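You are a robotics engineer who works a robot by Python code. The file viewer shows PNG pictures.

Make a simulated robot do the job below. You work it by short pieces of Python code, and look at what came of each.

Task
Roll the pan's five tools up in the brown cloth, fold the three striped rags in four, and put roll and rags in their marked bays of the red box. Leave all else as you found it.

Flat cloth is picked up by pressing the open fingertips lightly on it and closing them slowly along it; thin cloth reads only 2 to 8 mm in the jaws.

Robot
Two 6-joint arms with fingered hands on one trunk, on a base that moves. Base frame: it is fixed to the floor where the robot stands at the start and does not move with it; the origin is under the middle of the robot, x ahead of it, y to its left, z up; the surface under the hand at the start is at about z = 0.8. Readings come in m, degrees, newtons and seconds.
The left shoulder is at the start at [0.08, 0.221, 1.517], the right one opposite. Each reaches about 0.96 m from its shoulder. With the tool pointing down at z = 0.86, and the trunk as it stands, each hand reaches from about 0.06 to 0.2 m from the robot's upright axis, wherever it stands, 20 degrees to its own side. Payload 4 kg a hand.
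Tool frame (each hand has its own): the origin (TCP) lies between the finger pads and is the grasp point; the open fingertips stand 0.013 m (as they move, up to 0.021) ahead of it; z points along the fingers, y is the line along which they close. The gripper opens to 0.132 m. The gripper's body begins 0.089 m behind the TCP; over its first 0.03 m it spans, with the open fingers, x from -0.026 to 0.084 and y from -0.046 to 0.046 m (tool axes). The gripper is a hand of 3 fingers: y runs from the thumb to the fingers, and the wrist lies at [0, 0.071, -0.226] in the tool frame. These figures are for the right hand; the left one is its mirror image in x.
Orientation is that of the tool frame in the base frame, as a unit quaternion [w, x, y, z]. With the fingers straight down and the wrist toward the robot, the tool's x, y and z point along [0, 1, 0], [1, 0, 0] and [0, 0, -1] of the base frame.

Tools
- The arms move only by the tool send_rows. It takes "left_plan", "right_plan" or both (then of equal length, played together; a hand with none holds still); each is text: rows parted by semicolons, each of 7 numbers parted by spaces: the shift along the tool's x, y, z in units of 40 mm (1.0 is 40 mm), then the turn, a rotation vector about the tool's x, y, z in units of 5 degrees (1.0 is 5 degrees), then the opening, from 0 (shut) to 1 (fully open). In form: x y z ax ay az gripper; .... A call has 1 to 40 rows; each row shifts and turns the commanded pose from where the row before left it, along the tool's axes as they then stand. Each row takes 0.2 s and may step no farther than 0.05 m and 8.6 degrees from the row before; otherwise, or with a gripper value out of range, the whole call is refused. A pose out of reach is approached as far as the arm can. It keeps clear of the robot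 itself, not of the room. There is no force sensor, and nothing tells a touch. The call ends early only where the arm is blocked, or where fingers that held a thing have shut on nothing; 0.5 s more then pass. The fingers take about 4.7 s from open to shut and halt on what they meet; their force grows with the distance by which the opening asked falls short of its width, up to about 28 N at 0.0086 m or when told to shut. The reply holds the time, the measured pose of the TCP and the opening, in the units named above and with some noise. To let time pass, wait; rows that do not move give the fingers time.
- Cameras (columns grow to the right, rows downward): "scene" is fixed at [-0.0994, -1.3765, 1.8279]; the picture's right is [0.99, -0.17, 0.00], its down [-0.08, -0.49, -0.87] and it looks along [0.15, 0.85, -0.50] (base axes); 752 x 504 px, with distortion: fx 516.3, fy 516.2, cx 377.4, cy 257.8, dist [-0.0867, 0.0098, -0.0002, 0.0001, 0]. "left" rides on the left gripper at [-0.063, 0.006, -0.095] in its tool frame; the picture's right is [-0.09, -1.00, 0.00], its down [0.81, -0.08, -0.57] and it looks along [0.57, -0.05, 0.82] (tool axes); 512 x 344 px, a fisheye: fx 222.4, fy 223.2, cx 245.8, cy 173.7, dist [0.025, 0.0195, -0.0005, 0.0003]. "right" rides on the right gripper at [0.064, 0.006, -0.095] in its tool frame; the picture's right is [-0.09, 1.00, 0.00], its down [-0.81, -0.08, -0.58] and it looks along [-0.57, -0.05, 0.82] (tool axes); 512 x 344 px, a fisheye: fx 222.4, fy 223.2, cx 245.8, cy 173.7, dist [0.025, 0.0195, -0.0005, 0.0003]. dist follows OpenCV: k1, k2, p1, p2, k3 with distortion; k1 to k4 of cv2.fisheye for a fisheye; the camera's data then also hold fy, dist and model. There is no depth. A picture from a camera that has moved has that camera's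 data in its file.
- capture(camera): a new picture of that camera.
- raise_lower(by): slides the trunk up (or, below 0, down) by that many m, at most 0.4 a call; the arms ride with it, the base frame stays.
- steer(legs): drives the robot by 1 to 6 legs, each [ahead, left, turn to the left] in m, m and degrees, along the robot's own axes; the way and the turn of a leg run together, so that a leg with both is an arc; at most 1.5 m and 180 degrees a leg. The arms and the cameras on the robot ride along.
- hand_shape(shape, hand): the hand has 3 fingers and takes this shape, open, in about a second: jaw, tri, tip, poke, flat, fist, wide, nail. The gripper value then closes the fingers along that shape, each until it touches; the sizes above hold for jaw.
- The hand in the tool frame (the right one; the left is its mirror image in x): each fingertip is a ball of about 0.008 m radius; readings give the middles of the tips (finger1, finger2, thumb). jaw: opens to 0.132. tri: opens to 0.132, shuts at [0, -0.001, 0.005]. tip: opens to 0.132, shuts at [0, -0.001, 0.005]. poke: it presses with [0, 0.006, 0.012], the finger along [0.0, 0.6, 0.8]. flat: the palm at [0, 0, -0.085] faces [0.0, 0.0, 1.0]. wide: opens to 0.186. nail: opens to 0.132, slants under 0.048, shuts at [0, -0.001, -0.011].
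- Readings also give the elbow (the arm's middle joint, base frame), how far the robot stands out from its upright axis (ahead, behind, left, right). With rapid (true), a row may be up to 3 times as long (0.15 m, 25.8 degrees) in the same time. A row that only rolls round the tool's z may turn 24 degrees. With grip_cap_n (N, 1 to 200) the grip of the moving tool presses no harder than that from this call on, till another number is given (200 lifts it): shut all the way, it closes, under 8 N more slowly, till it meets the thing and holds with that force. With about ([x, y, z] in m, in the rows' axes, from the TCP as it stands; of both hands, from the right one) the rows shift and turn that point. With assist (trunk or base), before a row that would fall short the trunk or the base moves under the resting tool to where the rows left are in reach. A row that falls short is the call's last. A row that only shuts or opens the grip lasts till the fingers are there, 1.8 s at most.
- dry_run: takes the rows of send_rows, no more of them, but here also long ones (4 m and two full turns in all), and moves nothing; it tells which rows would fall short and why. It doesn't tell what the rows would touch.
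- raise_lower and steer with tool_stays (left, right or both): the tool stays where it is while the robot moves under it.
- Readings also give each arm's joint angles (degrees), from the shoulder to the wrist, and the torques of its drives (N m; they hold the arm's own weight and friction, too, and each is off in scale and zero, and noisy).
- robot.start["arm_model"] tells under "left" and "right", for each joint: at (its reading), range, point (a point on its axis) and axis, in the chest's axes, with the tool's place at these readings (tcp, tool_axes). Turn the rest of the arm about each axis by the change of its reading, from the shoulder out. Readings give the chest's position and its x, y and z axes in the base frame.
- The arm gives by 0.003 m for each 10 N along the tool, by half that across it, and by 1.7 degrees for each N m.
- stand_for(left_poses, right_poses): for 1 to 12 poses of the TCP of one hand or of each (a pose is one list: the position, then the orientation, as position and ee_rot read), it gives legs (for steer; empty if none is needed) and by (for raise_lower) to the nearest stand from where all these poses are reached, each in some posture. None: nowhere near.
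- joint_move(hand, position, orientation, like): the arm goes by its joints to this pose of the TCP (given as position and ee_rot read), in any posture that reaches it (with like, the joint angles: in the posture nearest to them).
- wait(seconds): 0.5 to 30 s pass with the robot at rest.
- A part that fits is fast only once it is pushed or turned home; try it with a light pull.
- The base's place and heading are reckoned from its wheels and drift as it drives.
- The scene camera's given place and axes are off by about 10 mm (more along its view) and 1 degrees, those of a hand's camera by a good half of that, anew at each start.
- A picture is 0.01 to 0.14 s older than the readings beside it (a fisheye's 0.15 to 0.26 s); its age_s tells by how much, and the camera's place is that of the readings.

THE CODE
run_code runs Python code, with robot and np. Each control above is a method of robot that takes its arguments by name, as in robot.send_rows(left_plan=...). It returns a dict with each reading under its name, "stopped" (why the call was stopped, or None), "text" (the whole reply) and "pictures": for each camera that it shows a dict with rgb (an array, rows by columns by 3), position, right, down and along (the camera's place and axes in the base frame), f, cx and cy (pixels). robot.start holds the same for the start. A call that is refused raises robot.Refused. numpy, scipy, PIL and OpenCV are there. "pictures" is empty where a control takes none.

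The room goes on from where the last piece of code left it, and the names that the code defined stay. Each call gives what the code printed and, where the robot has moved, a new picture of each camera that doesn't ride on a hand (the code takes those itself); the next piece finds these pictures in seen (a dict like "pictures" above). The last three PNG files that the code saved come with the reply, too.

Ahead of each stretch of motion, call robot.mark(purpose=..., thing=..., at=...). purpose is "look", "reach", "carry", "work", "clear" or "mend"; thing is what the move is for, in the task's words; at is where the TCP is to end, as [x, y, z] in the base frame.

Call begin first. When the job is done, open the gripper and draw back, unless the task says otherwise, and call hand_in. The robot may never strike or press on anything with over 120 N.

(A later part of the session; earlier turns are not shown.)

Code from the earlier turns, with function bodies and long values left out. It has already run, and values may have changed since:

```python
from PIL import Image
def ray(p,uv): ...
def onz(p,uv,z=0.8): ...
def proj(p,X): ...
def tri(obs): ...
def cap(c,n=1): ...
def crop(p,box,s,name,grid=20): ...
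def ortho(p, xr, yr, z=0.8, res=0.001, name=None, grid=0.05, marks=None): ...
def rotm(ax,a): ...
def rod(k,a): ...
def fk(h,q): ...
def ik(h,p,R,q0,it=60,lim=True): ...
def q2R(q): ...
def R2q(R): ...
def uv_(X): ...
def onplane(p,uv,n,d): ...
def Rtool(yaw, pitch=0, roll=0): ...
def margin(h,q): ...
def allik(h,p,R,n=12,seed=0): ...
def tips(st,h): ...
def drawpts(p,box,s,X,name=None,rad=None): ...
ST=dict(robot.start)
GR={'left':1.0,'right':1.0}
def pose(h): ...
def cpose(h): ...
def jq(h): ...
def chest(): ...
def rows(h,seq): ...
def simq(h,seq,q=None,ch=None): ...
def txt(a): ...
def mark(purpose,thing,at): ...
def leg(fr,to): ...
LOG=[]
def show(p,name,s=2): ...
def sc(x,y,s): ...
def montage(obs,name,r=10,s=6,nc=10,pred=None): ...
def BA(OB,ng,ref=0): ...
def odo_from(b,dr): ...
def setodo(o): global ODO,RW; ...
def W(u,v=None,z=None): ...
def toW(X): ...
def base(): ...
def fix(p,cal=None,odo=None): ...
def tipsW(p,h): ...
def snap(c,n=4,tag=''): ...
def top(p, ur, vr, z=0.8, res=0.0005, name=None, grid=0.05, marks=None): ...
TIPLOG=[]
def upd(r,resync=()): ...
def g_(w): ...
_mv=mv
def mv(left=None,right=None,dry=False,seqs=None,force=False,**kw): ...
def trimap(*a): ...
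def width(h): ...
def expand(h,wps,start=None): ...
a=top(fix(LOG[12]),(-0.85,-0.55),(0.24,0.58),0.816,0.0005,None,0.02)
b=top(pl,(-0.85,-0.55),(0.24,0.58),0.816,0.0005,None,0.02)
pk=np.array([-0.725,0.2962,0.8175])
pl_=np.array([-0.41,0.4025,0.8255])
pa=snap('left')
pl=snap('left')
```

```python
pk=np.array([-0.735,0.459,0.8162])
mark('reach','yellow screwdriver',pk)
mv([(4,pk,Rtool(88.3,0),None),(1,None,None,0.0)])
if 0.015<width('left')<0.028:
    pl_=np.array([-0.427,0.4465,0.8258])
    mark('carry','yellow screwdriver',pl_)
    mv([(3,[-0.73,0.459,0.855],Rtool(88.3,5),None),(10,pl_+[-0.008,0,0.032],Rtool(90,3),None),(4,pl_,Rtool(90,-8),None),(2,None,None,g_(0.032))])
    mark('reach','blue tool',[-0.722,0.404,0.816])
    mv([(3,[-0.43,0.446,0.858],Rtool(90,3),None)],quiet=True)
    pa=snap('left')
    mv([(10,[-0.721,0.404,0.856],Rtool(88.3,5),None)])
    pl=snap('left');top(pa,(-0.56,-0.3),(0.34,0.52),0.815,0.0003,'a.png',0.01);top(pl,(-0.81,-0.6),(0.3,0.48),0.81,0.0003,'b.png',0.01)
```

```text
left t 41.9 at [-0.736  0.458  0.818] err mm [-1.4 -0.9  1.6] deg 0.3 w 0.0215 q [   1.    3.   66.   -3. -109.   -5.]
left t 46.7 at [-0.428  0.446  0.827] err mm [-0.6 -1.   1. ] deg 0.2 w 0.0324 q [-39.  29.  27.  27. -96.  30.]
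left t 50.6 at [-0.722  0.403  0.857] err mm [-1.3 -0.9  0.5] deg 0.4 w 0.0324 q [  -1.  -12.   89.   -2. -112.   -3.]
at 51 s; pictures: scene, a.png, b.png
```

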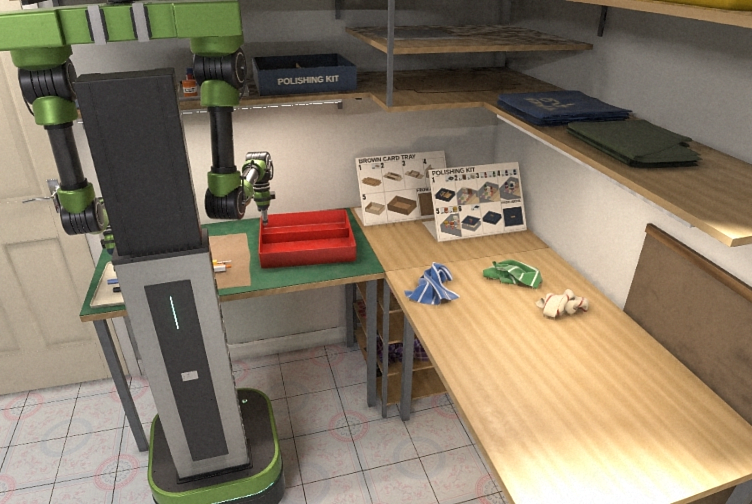

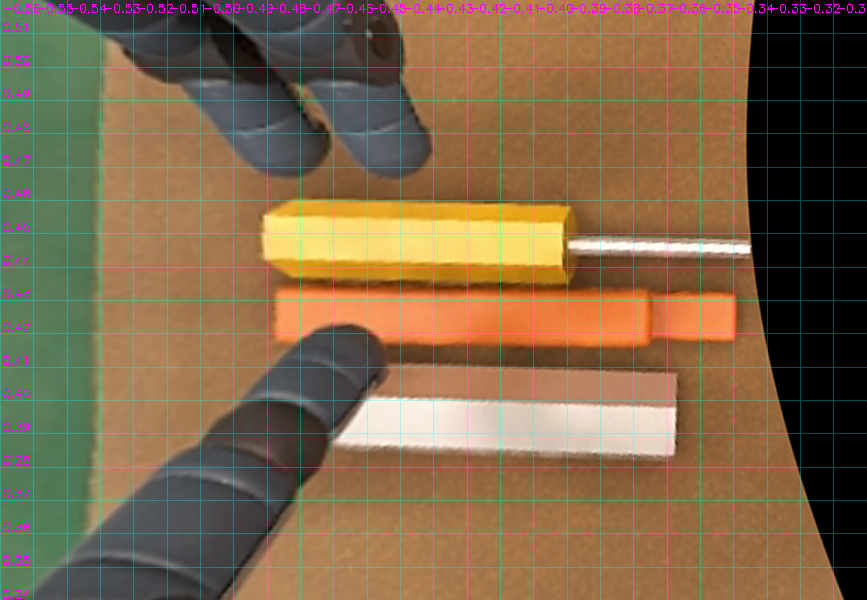

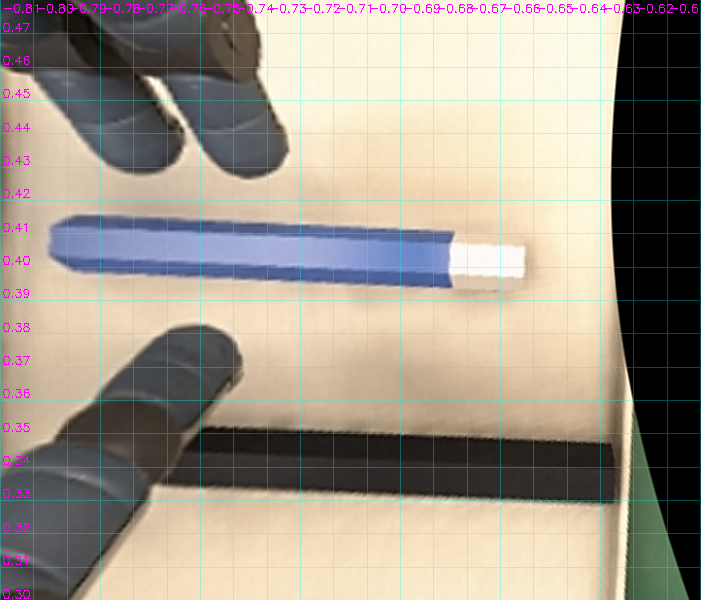

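```python
pk=np.array([-0.72,0.4042,0.8155])
mark('reach','blue tool',pk)
mv([(4,pk,Rtool(88.3,0),None),(1,None,None,0.0)])
if 0.010<width('left')<0.021:
    pl_=np.array([-0.41,0.4305,0.833])
    mark('carry','blue tool',pl_)
    mv([(3,[-0.715,0.405,0.855],Rtool(88.3,5),None),(10,pl_+[-0.008,0,0.028],Rtool(90,6),None),(4,pl_,Rtool(90,8),None),(2,None,None,g_(0.03))])
    mark('reach','black tool',[-0.692,0.341,0.816])
    mv([(3,[-0.414,0.429,0.865],Rtool(90,7),None)],quiet=True)
    pa=snap('left')
    mv([(10,[-0.691,0.341,0.856],Rtool(88.3,5),None)])
    pl=snap('left');top(pa,(-0.56,-0.3),(0.34,0.52),0.82,0.0003,'a.png',0.01);top(pl,(-0.81,-0.6),(0.26,0.44),0.81,0.0003,'b.png',0.01)
```

```text
left t 53.6 at [-0.722  0.403  0.818] err mm [-1.7 -0.8  2. ] deg 0.2 w 0.0156 q [  -1.   -6.   75.   -2. -109.   -2.]
STOPPED stopped in row 6 (left hand): the held thing left the tool; the commanded pose is now the measured one
left t 55.2 at [-0.685  0.407  0.858] err mm [0. 0. 0.] deg 0.0 w 0.0 q [  -8.  -11.   89.    3. -112.    6.]
left n 3 step 0.113 rot 0.8 ikerr 0.0000@1 margin [ 60.  59.  62. 141.   5. 128.] dq 16 qend [ -47.   10.   66.   23. -100.   44.]
Traceback (most recent call last):
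  File "code28", line 10, in <module>
    mv([(3,[-0.414,0.429,0.865],Rtool(90,7),None)],quiet=True)
    ~~^^^^^^^^^^^^^^^^^^^^^^^^^^^^^^^^^^^^^^^^^^^^^^^^^^^^^^^^
  File "code17", line 17, in mv
    return _mv(seqs=S,**kw)
  File "code7", line 64, in mv
    if not ok: raise RuntimeError('plan not ok')
               ^^^^^^^^^^^^^^^^^^^^^^^^^^^^^^^^^
RuntimeError: plan not ok
at 55 s; pictures: scene
```

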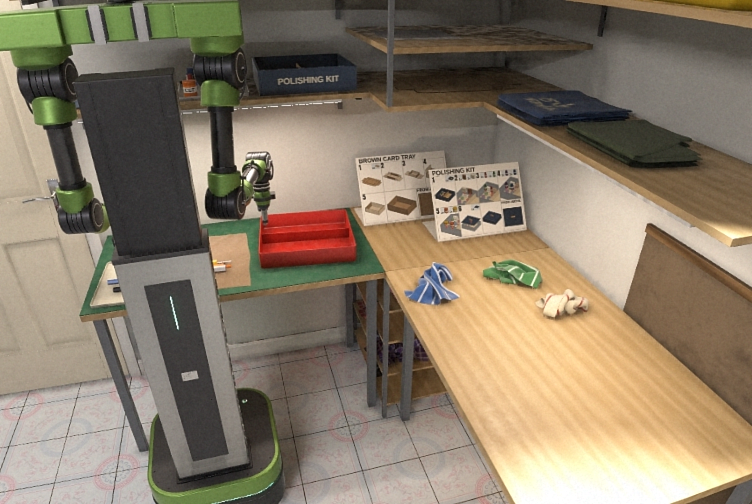

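```python
pl=snap('left');show(pl,'a.png',2);top(pl,(-0.83,-0.6),(0.28,0.5),0.81,0.0003,'b.png',0.01);print(GR,ST['left_fingertips'])
for t in TIPLOG[-12:]:
    if t[0]=='left':print(t[2],t[3].ravel())
```

```text
{'left': 0.22727272727272727, 'right': 0.3787878787878788} [[-0.012, 0.0034, 0.0038], [0.0115, 0.003, 0.0043], [-0.0001, -0.0041, 0.0034]]
0.0324 [-0.012  0.023  0.006  0.013  0.024  0.005  0.    -0.025  0.004]
0.0324 [-0.012  0.023  0.006  0.013  0.024  0.005  0.    -0.025  0.004]
0.0324 [-0.012  0.023  0.006  0.013  0.024  0.005  0.    -0.025  0.004]
0.0156 [-0.012  0.014  0.005  0.012  0.014  0.004 -0.    -0.015  0.003]
0.0 [-0.012  0.003  0.004  0.011  0.003  0.004 -0.    -0.004  0.003]
0.0 [-0.012  0.003  0.004  0.011  0.003  0.004 -0.    -0.004  0.003]
at 55 s; pictures: a.png, b.png
```

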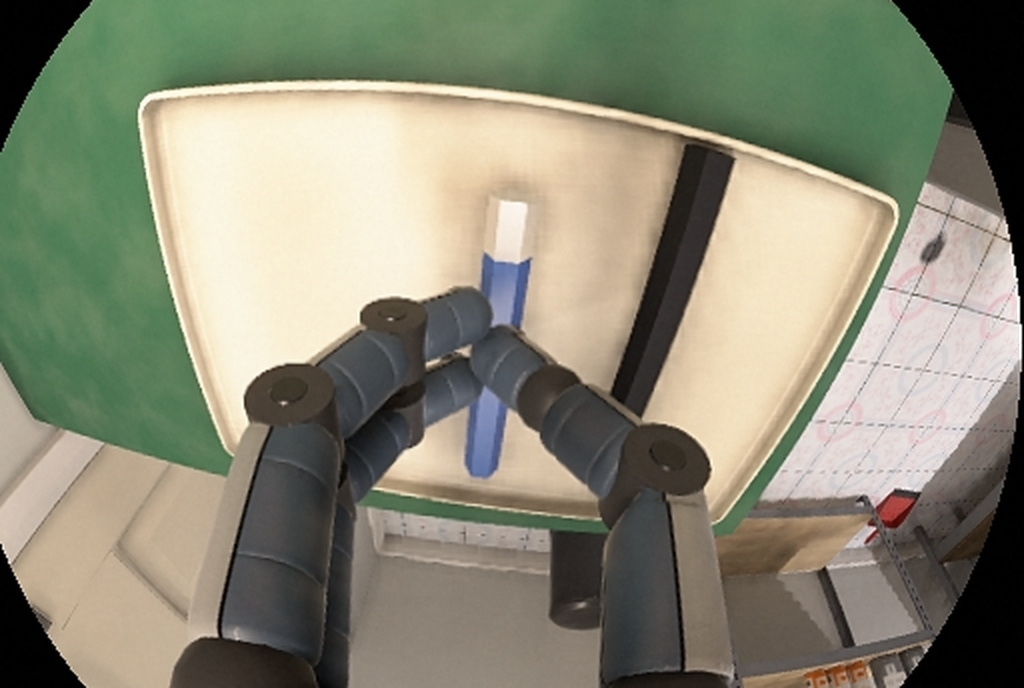

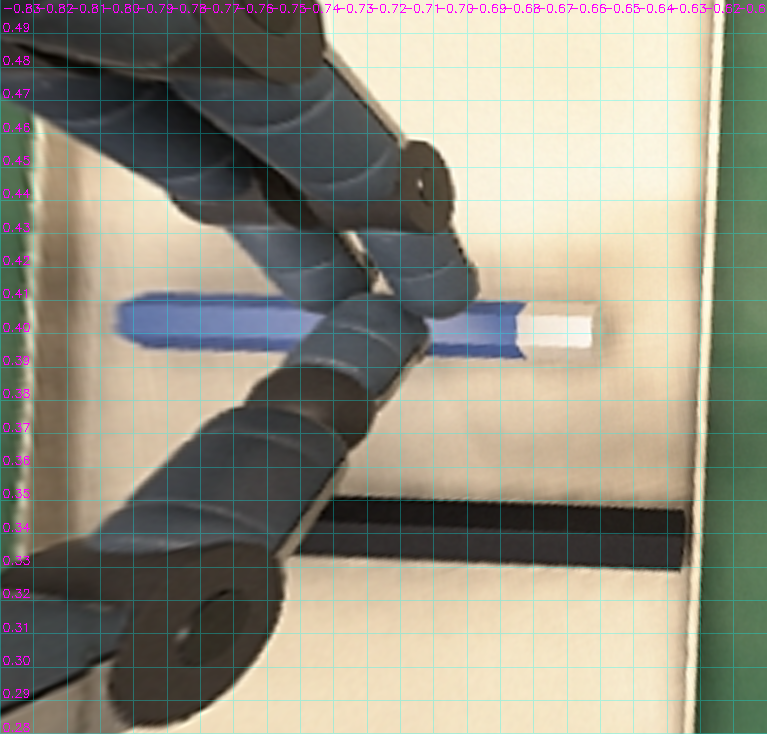

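```python
__mv=_mv
def _mv(seqs=None,**kw):
    r=__mv(seqs=seqs,**kw)
    if r['stopped']:
        for h in seqs: GR[h]=g_(width(h)) if width(h)>0.012 else 0.0
        raise RuntimeError('stopped')
    return r
mark('mend','blue tool',[-0.72,0.402,0.81])
r=robot.hand_shape(shape='nail',hand='left');upd(r);print(r['text'][:700])
GR['left']=g_(0.026)
mv([(5,[-0.721,0.4025,0.84],Rtool(89,1),g_(0.026)),(1,None,None,None)])
print(ST['left_fingertips'])
pl=snap('left');drawpts(pl,(0,0,512,344),2.5,tipsW(pl,'left'),'a.png',0.008)
```

```text
t: 56.1
left_position: [-0.6988, 0.3406, 0.8578]
left_ee_rot: [-0.001, -0.017, 0.999, 0.044]
left_gripper_width: 0.1303
left_shape: nail
left_fingertips: [[-0.012, 0.0679, 0.0088], [0.012, 0.0691, 0.0066], [0.0001, -0.0722, 0.0058]]
left_joint angles: [-8.5, -11.3, 0.0, 88.5, 3.2, -112.0, 5.5]
left_joint torques: [-0.02, 3.89, -0.26, 6.5, 0.03, -0.46, -0.02]
left_elbow: [-0.719, 0.065, 1.202]
right_position: [-0.2096, 0.4318, 0.9807]
right_ee_rot: [-0.007, -0.03, 0.965, 0.259]
right_gripper_width: 0.0491
right_shape: jaw
right_fingertips: [[0.0119, 0.0333, 0.0043], [-0.0121, 0.0335, 0.0049], [-0.0002, -0.0343, 0.0049]]
right_joint angles: [21.8, -20.5, 0.0, 116.8, -3.6, -105.6, -20.8]
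right_
left t 58.0 at [-0.72   0.403  0.84 ] err mm [0.5 0.  0. ] deg 0.3 w 0.0308 q [  -1.   -8.   82.   -1. -112.   -2.]
[[-0.0118, 0.0231, -0.0115], [0.0111, 0.0226, -0.0107], [0.0004, -0.0245, -0.0118]]
at 58 s; pictures: scene, a.png
```

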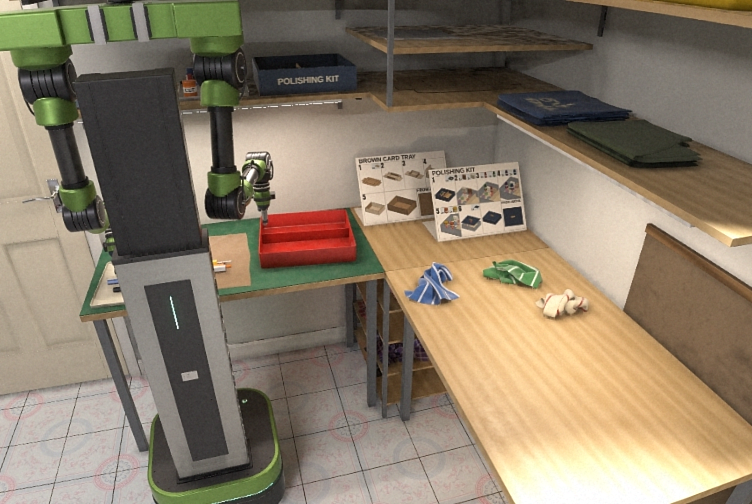

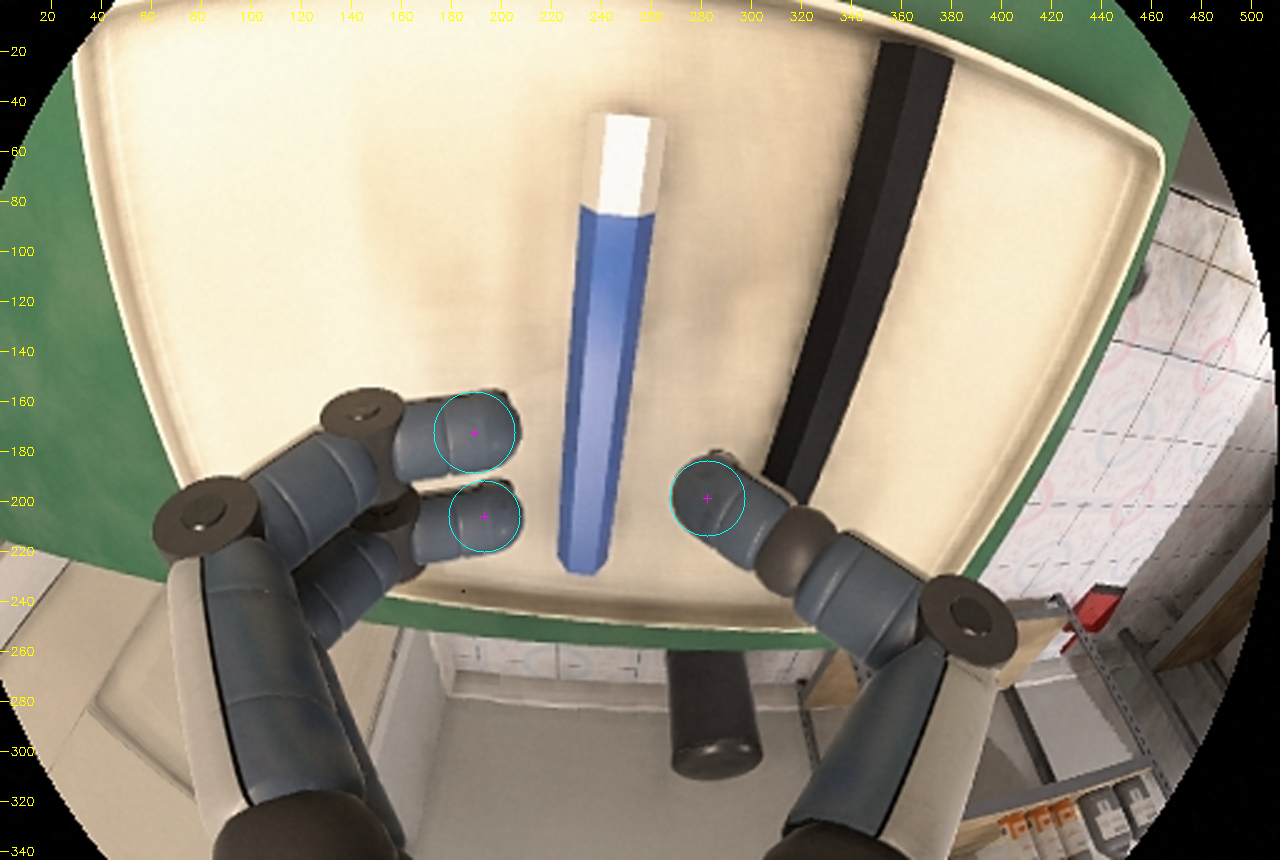

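```python
mark('reach','blue tool',[-0.721,0.4025,0.801])
mv([(5,[-0.721,0.4028,0.8005],Rtool(89,0),None)]);print(ST['left_fingertips'])
mv([(1,None,None,0.0)],grip_cap_n=5);print(ST['left_fingertips'])
if 0.008<width('left')<0.021:
    mark('carry','blue tool',[-0.41,0.43,0.82])
    mv([(5,[-0.721,0.4028,0.838],Rtool(89,1),None)]);print(ST['left_fingertips'])
pl=snap('left');show(pl,'a.png')
```

```text
left t 59.5 at [-0.721  0.403  0.802] err mm [-0.   0.   1.3] deg 0.2 w 0.0265 q [  -1.   -5.   71.   -1. -106.   -2.]
[[-0.0124, 0.0203, -0.0109], [0.0123, 0.0216, -0.0096], [-0.0006, -0.0227, -0.0125]]
left t 60.8 at [-0.721  0.402  0.801] err mm [-0.2 -0.5  0.9] deg 0.1 w 0.014 q [  -1.   -5.   71.   -1. -106.   -2.]
[[-0.0115, 0.0145, -0.0112], [0.0119, 0.0136, -0.0115], [0.0006, -0.0158, -0.013]]
left t 62.3 at [-0.721  0.403  0.837] err mm [ 0.1 -0.2 -0.6] deg 0.3 w 0.0129 q [  -1.   -8.   81.   -1. -112.   -2.]
[[-0.0115, 0.0145, -0.0112], [0.0119, 0.0136, -0.0115], [0.0, -0.0146, -0.0135]]
at 62 s; pictures: scene, a.png
```

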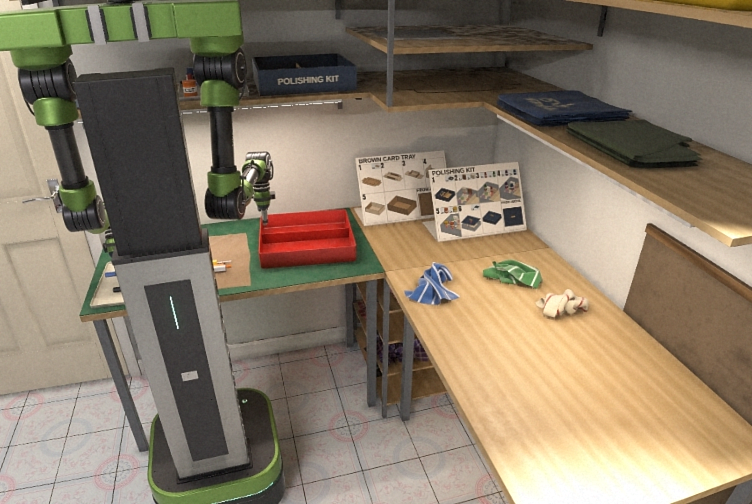

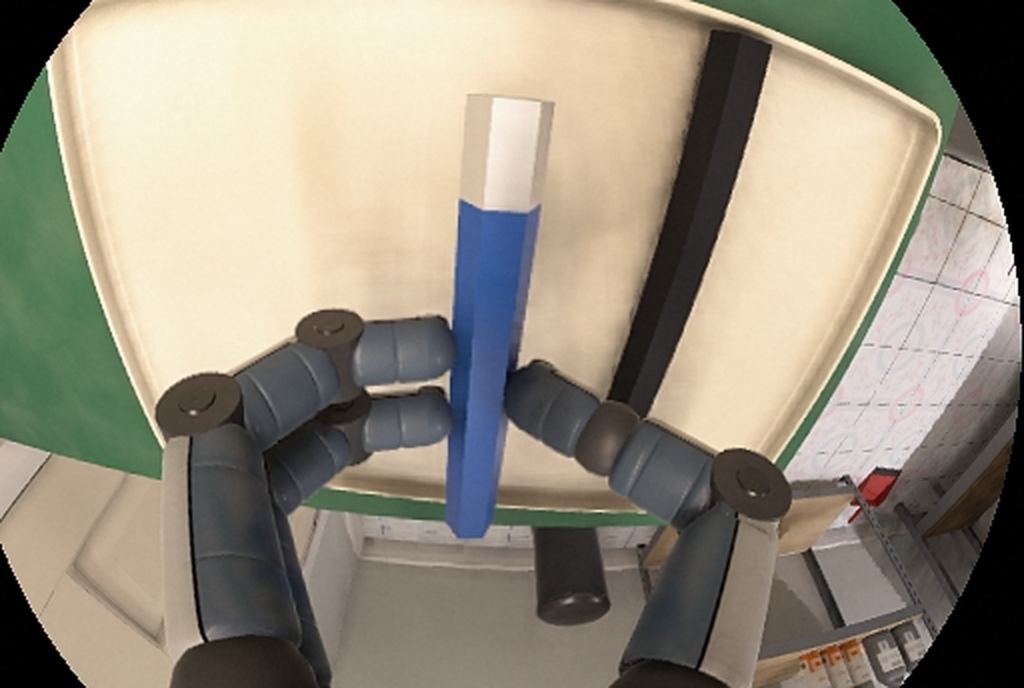

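```python
pl_=np.array([-0.41,0.4305,0.8205])
mark('carry','blue tool',pl_)
mv([(10,pl_+[-0.008,0,0.026],Rtool(90,4),None),(4,pl_,Rtool(90,2),None),(2,None,None,g_(0.028))])
mark('reach','black tool',[-0.692,0.341,0.801])
mv([(3,[-0.414,0.429,0.85],Rtool(90,4),None)],quiet=True)
pa=snap('left')
mv([(10,[-0.692,0.341,0.84],Rtool(88.3,1),None)])
pl=snap('left');top(pa,(-0.56,-0.3),(0.34,0.52),0.82,0.0003,'a.png',0.01);top(pl,(-0.81,-0.6),(0.26,0.44),0.811,0.0003,'b.png',0.01)
```

```text
left t 67.0 at [-0.41   0.431  0.82 ] err mm [-0.2  0.1 -0.2] deg 0.1 w 0.0273 q [-45.  18.  46.  25. -93.  38.]
left t 70.8 at [-0.693  0.341  0.839] err mm [-0.5 -0.1 -0.8] deg 0.3 w 0.0277 q [  -8.  -17.   89.    3. -111.    5.]
at 71 s; pictures: scene, a.png, b.png
```

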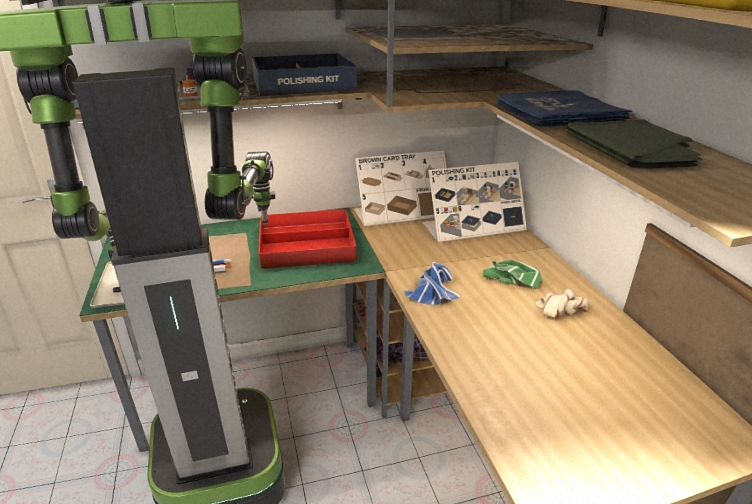

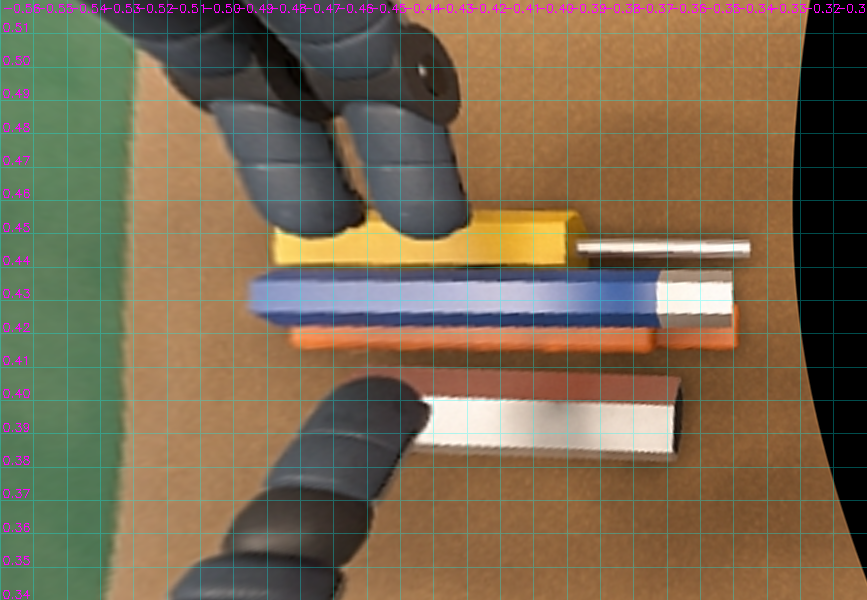

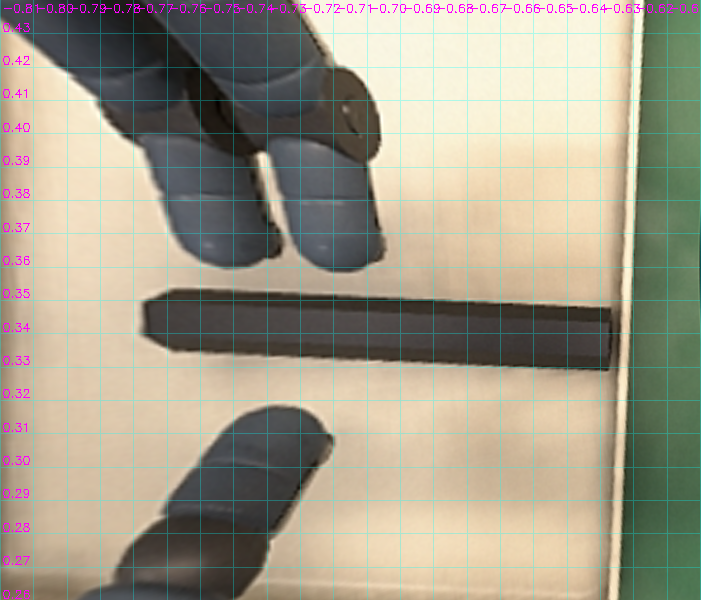

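```python
mark('reach','black tool',[-0.692,0.3418,0.801])
mv([(5,[-0.692,0.3418,0.8005],Rtool(88.3,0),None)],quiet=True)
mv([(1,None,None,0.0)],grip_cap_n=5)
if 0.008<width('left')<0.023:
    pl_=np.array([-0.41,0.4125,0.828])
    mark('carry','black tool',pl_)
    mv([(5,[-0.694,0.342,0.838],Rtool(88.3,1),None),(10,pl_+[-0.008,0,0.022],Rtool(90,4),None),(4,pl_,Rtool(90,3),None),(2,None,None,g_(0.03))])
    mark('clear','black tool',[-0.43,0.39,0.87])
    mv([(4,[-0.425,0.40,0.868],Rtool(90,8),None)],quiet=True)
    pa=snap('left');show(pa,'a.png');top(pa,(-0.58,-0.28),(0.24,0.52),0.82,0.0003,'b.png',0.01)
```

```text
left t 73.6 at [-0.693  0.341  0.801] err mm [-0.8 -0.6  0.4] deg 0.3 w 0.0168 q [  -8.  -14.   79.    3. -106.    4.]
left t 78.7 at [-0.41   0.413  0.828] err mm [-0.3  0.2 -0.4] deg 0.1 w 0.0289 q [-47.  14.  54.  26. -95.  41.]
at 80 s; pictures: scene, a.png, b.png
```

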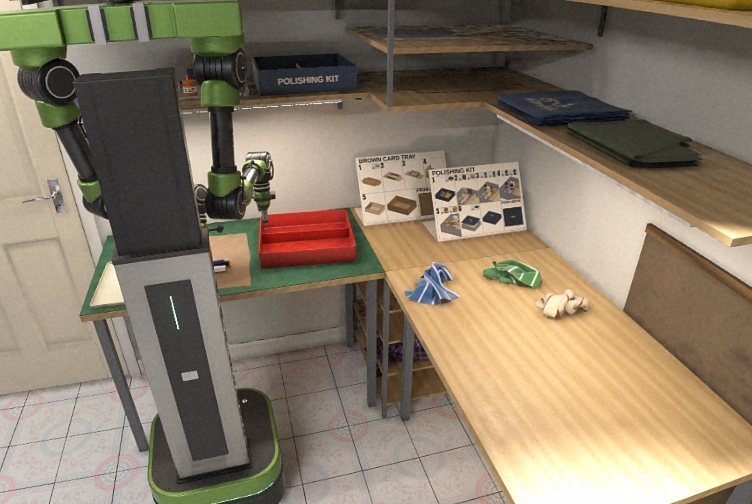

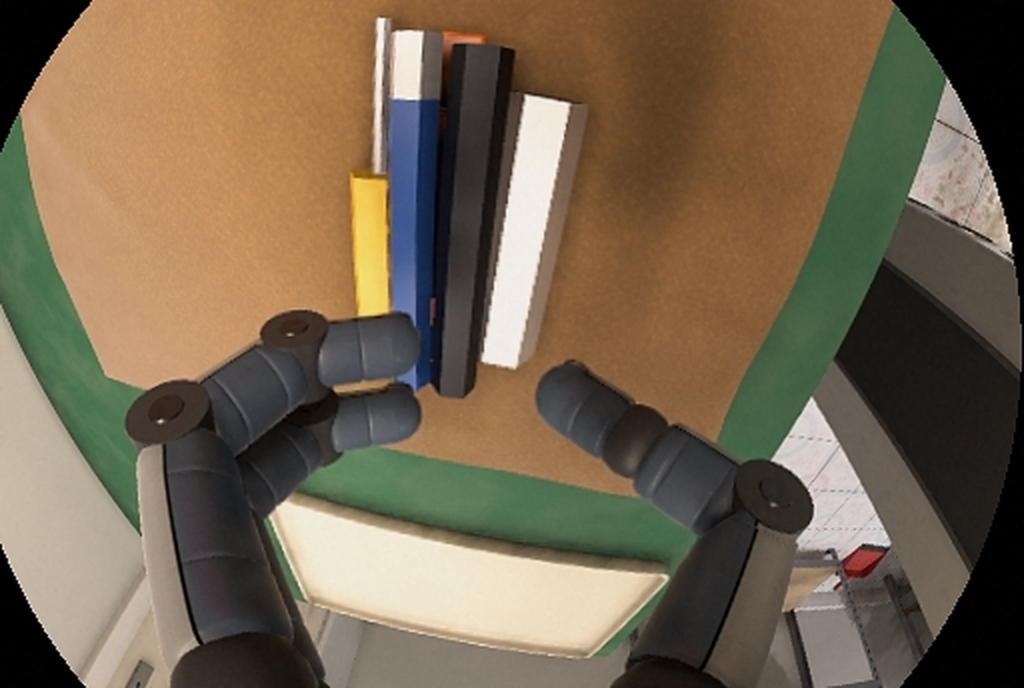

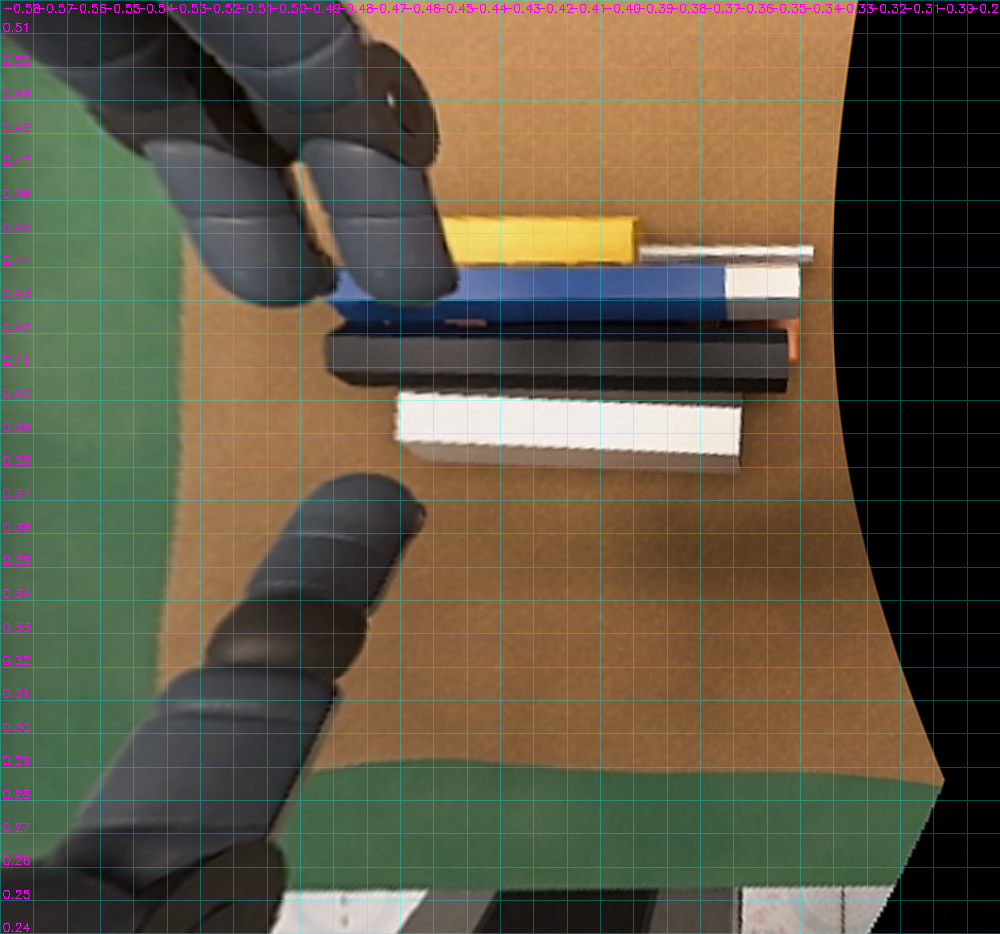

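```python
mark('reach','brown cloth',[-0.512,0.304,0.814])
r=robot.hand_shape(shape='jaw',hand='left');upd(r);GR['left']=g_(0.028)
wl=[(12,[-0.514,0.304,0.845],Rtool(90,3),g_(0.028))]
wr=[(7,[-0.29,0.35,0.90],Rtool(90,16),g_(0.028)),(5,[-0.306,0.302,0.845],Rtool(90,3),None)]
mv(wl,wr,dry=True)
mv(wl,wr,grip_cap_n=20)
pl=snap('left');pr=snap('right')
a=top(pl,(-0.6,-0.42),(0.22,0.42),0.802,0.0003,None,0.01);b=top(pr,(-0.40,-0.22),(0.22,0.42),0.802,0.0003,None,0.01);Image.fromarray(np.hstack([a,b])).save('a.png')
drawpts(pr,(0,0,512,344),2,tipsW(pr,'right'),'b.png',0.008);print(ST['left_fingertips'],ST['right_fingertips'])
```

```text
left n 12 step 0.014 rot 0.4 ikerr 0.0001@9 margin [ 58.  54.  61. 138.  14. 125.] dq 2 qend [ -48.  -12.   86.   26. -101.   45.]
right n 12 step 0.030 rot 2.6 ikerr 0.0000@4 margin [ 88.  36.  31. 158.   8. 154.] dq 5 qend [  -8.  -26.   97.    6. -107.   10.]
left t 84.0 at [-0.515  0.304  0.844] err mm [-0.6 -0.1 -0.8] deg 0.2 w 0.0273 q [ -48.  -12.   86.   26. -101.   45.]
right t 84.0 at [-0.306  0.3    0.846] err mm [-0.3 -1.6  0.9] deg 0.3 w 0.0285 q [  -8.  -26.   97.    6. -107.   10.]
[[-0.012, 0.0216, 0.005], [0.0129, 0.0215, 0.0049], [0.0006, -0.0233, 0.0045]] [[0.0117, 0.022, 0.005], [-0.0128, 0.0222, 0.0046], [-0.0003, -0.0239, 0.0043]]
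at 84 s; pictures: scene, a.png, b.png
```

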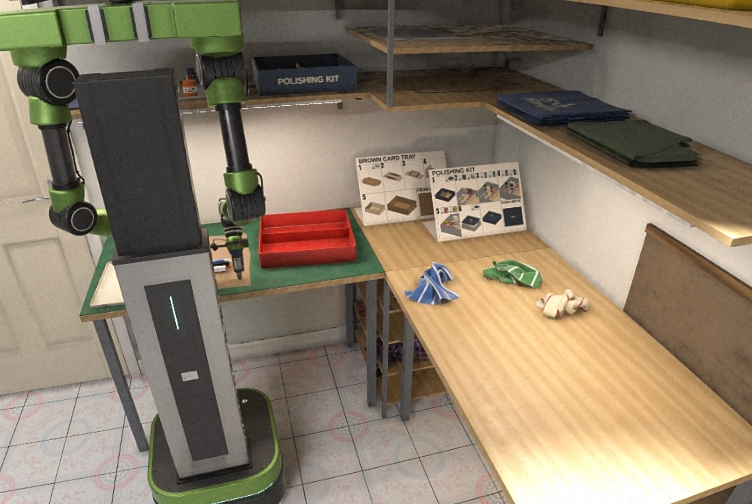

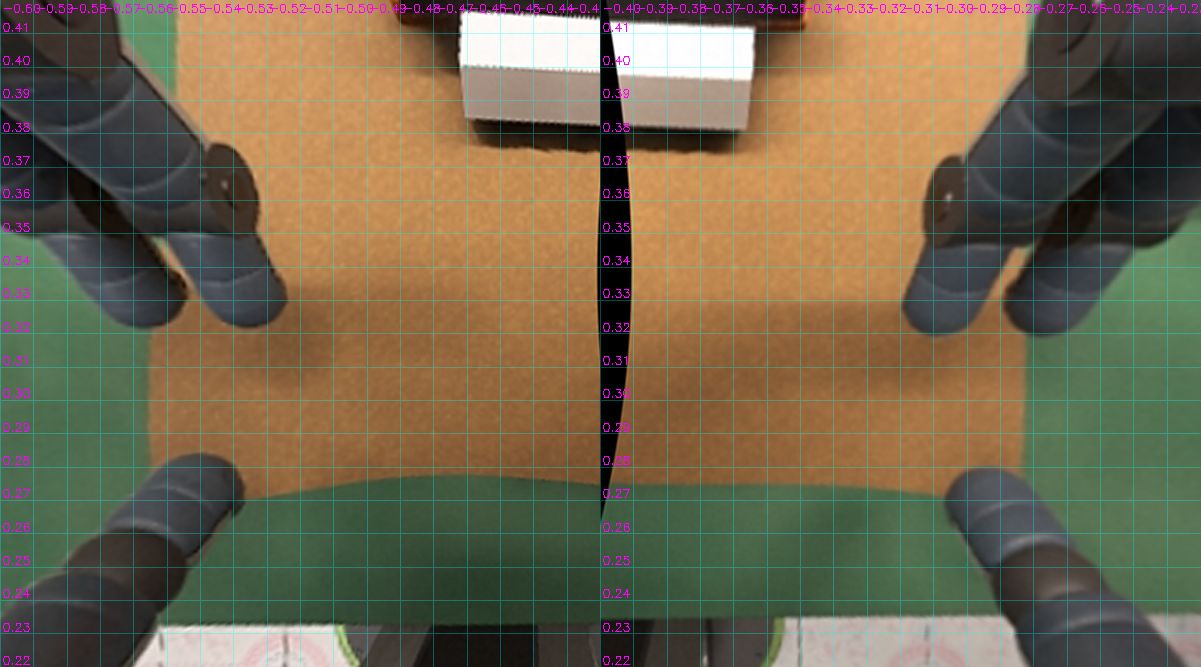

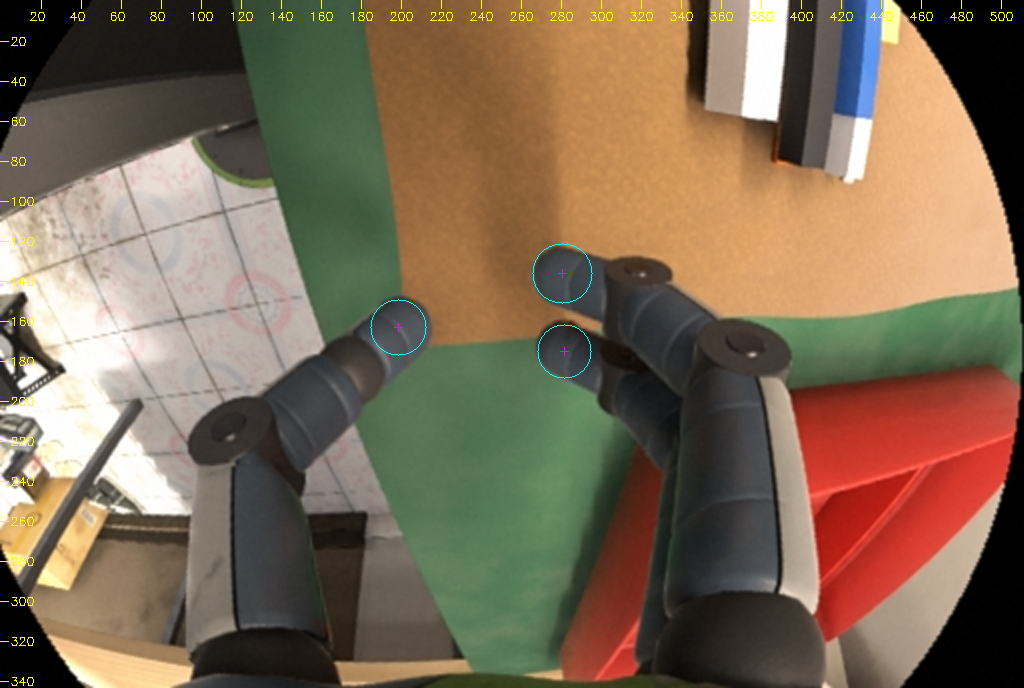

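```python
def closing(p,R,w0,fixed='fingers',steps=None):
    # shut slowly; the side named stays where it stands
    y=R[:,1].copy();y[2]=0;y/=np.linalg.norm(y);sg={'fingers':1,'thumb':-1,None:0}[fixed]
    ws=steps or list(np.arange(w0-0.005,0.006,-0.005))+[0.0]
    return [(1,np.array(p)+sg*y*(w0-max(w,0.003))/2,None,g_(w)) for w in ws]+[(1,None,None,0.0)]
pL=np.array([-0.514,0.301,0.8132]);pR=np.array([-0.306,0.3025,0.8125])
mark('reach','brown cloth',pL)
mv([(5,pL,Rtool(90,1),None)],[(5,pR,Rtool(90,1),None)]);print(ST['left_fingertips'],ST['right_fingertips'])
mv(closing(pL,Rtool(90,1),0.028),closing(pR,Rtool(90,1),0.028));print(ST['left_fingertips'],ST['right_fingertips'])
def both(name='a.png',s=1.5):
    pl=snap('left');pr=snap('right')
    Image.fromarray(np.hstack([pl['rgb'],pr['rgb']])).resize((int(1024*s),int(344*s)),Image.LANCZOS).save(name);return pl,pr
pl,pr=both()
```

```text
left t 85.6 at [-0.515  0.301  0.815] err mm [-0.6 -0.3  1.3] deg 0.1 w 0.0277 q [-47.  -9.  78.  27. -98.  42.]
right t 85.6 at [-0.306  0.3    0.815] err mm [-0.4 -2.1  2.2] deg 0.4 w 0.0289 q [  -8.  -22.   88.    6. -105.    9.]
[[-0.012, 0.0216, 0.005], [0.0129, 0.0215, 0.0049], [0.0, -0.0218, 0.0039]] [[0.0117, 0.022, 0.005], [-0.0128, 0.0222, 0.0046], [0.0005, -0.0227, 0.0027]]
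left t 87.4 at [-0.514  0.312  0.815] err mm [-0.2 -1.7  1.7] deg 0.3 w 0.0 q [-46.  -8.  77.  26. -98.  41.]
right t 87.4 at [-0.306  0.313  0.816] err mm [-0.3 -1.8  3. ] deg 0.2 w 0.0 q [  -7.  -21.   88.    6. -105.    9.]
[[-0.0119, 0.0023, 0.0045], [0.0125, 0.0016, 0.0053], [-0.0008, -0.0086, 0.0049]] [[0.0119, 0.0041, 0.0054], [-0.0122, 0.0023, 0.0057], [-0.0002, -0.0136, 0.0044]]
at 88 s; pictures: scene, a.png
```

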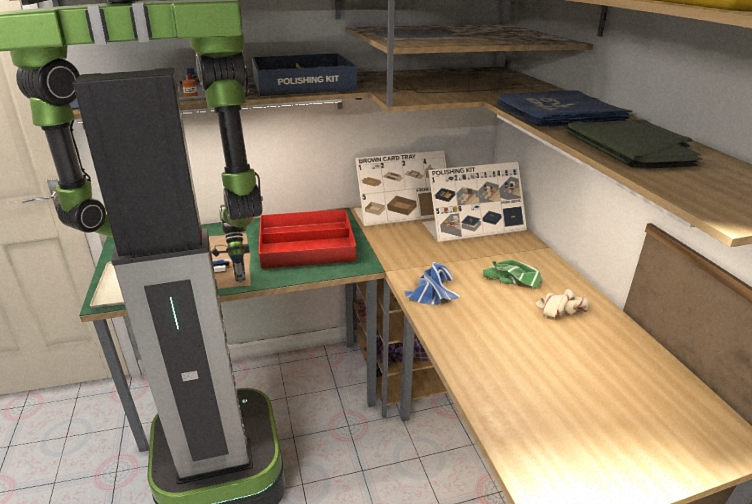

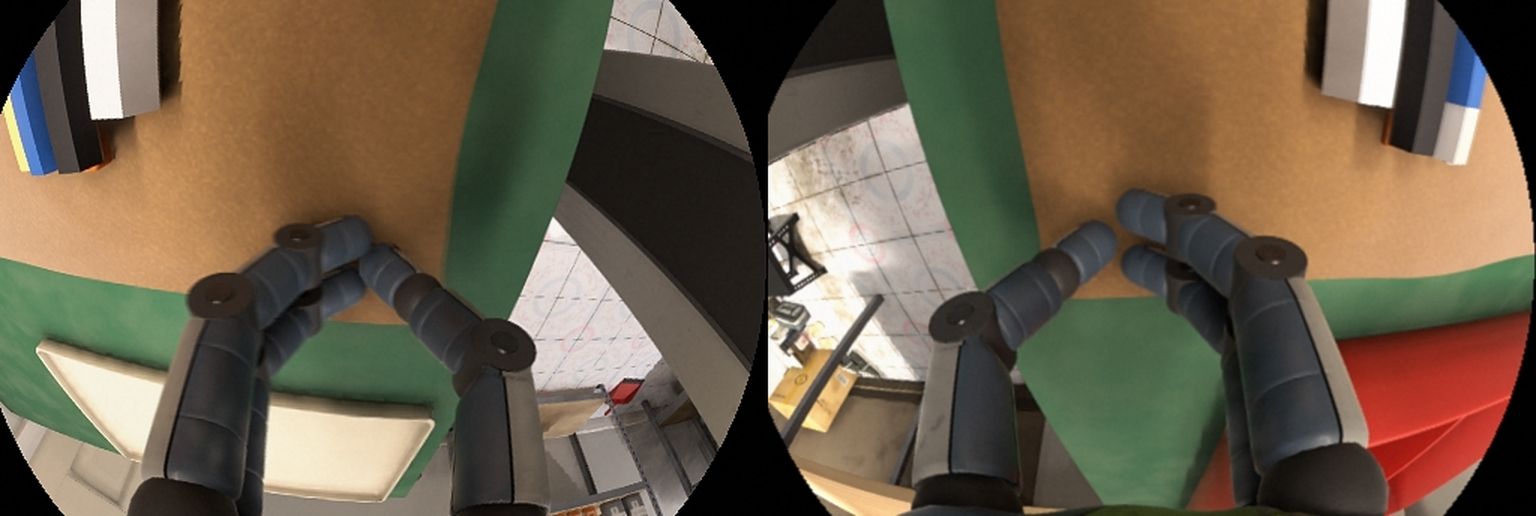

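```python
a=top(pl,(-0.6,-0.42),(0.22,0.42),0.802,0.0003,None,0.01);b=top(pr,(-0.40,-0.22),(0.22,0.42),0.802,0.0003,None,0.01);Image.fromarray(np.hstack([a,b])).save('a.png')
a=crop(pl,(170,80,330,220),4.5,'t.jpg');b=crop(pr,(160,80,320,220),4.5,'t.jpg');Image.fromarray(np.hstack([a,b])).save('b.png')
print(ST['left_joint torques'],ST['right_joint torques'],LOG[-4]['st']['left_joint torques'],LOG[-4]['st']['right_joint torques'])
```

```text
[1.48, 5.87, -0.49, 5.16, -0.48, 0.86, -0.15] [3.53, -1.06, 0.66, 4.12, -0.18, -0.46, -0.14] [0.3, 3.47, -0.59, 6.64, 0.4, -0.46, 0.0] [3.39, -0.94, 0.04, 5.34, -0.3, -0.78, -0.07]
at 88 s; pictures: a.png, b.png
```

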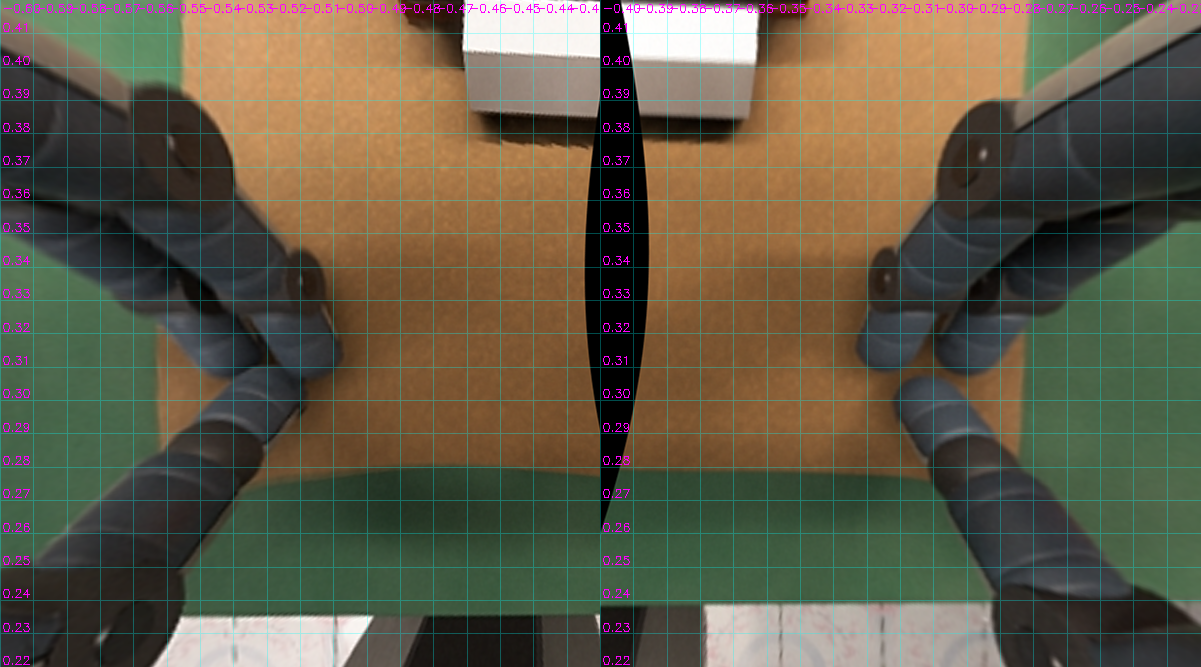

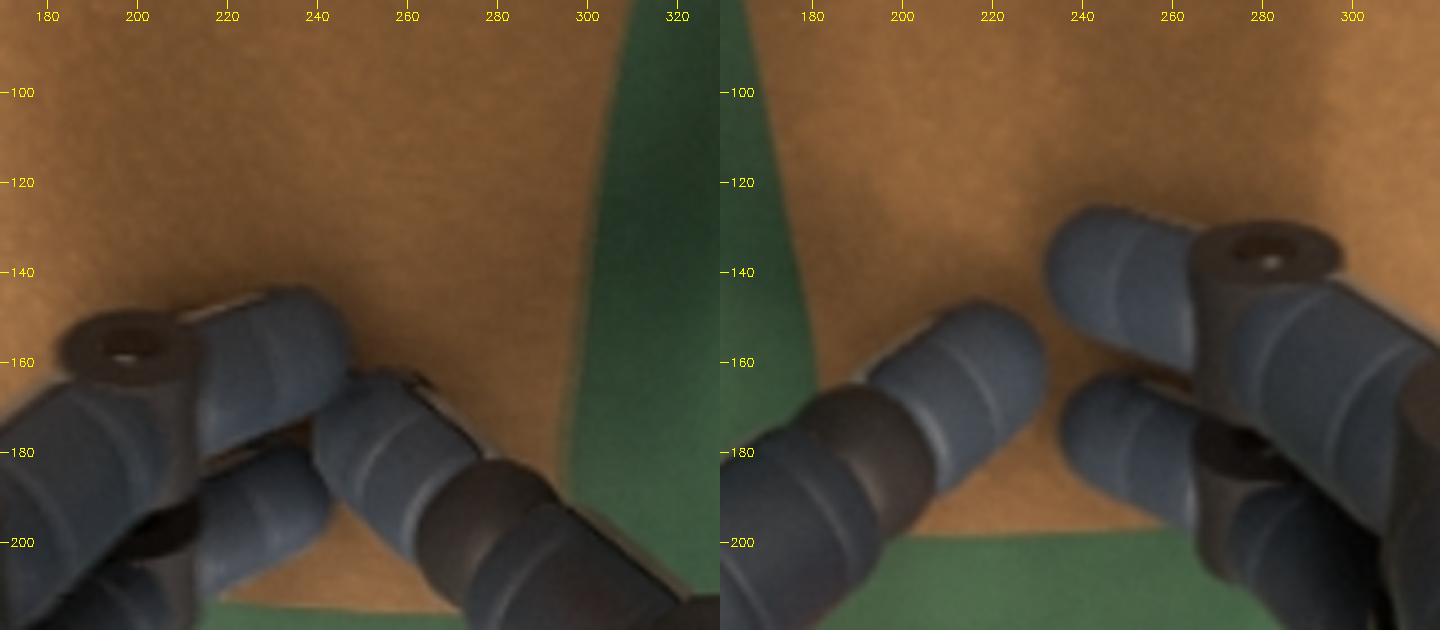

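```python
pL=np.array([-0.497,0.293,0.8155]);pR=np.array([-0.323,0.2935,0.815])
wl=[(2,[-0.514,0.31,0.832],Rtool(95,1),g_(0.075)),(11,pL+[0,0,0.016],Rtool(180,0),None),(3,pL,None,None)]
wr=[(2,[-0.306,0.31,0.832],Rtool(85,1),g_(0.075)),(11,pR+[0,0,0.016],Rtool(0,0),None),(3,pR,None,None)]
mv(wl,wr,dry=True)
mark('mend','brown cloth',pL)
mv(wl,wr)
def rd():
    for h in('left','right'): print(h,'tipsW',tipsW({'st':ST,'odo':ODO},h).round(4).tolist(),'tool',ST[h+'_fingertips'],'tq',ST[h+'_joint torques'])
rd();pl,pr=both()
```

```text
left n 16 step 0.011 rot 7.7 ikerr 0.0001@15 margin [ 56.  43.  56. 121.  16.  55.] dq 9 qend [-51. -22.  88.  40. -41. 115.]
right n 16 step 0.011 rot 7.7 ikerr 0.0001@14 margin [ 94.  33.  50. 123.   8. 107.] dq 5 qend [ 13. -32.  93.  41. -75.  63.]
left t 92.3 at [-0.498  0.293  0.815] err mm [-0.7 -0.4 -0.4] deg 0.2 w 0.0745 q [-52. -22.  88.  40. -40. 115.]
right t 92.3 at [-0.324  0.292  0.816] err mm [-0.7 -1.8  0.7] deg 0.4 w 0.0745 q [ 14. -33.  94.  41. -75.  62.]
left tipsW [[-0.5428, 0.304, 0.8096], [-0.5429, 0.281, 0.8091], [-0.4512, 0.2929, 0.8116]] tool [[-0.0114, 0.0451, 0.0053], [0.0116, 0.0452, 0.0059], [-0.0004, -0.0465, 0.0036]] tq [0.43, 1.47, -0.63, 6.4, 0.36, 0.18, -0.06]
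right tipsW [[-0.2789, 0.3036, 0.8101], [-0.2789, 0.2795, 0.8109], [-0.3709, 0.2918, 0.8112]] tool [[0.0117, 0.0448, 0.0055], [-0.0124, 0.0447, 0.0046], [0.0003, -0.0472, 0.0046]] tq [2.66, -4.44, 0.34, 4.82, 0.13, -0.52, -0.02]
at 92 s; pictures: scene, a.png
```

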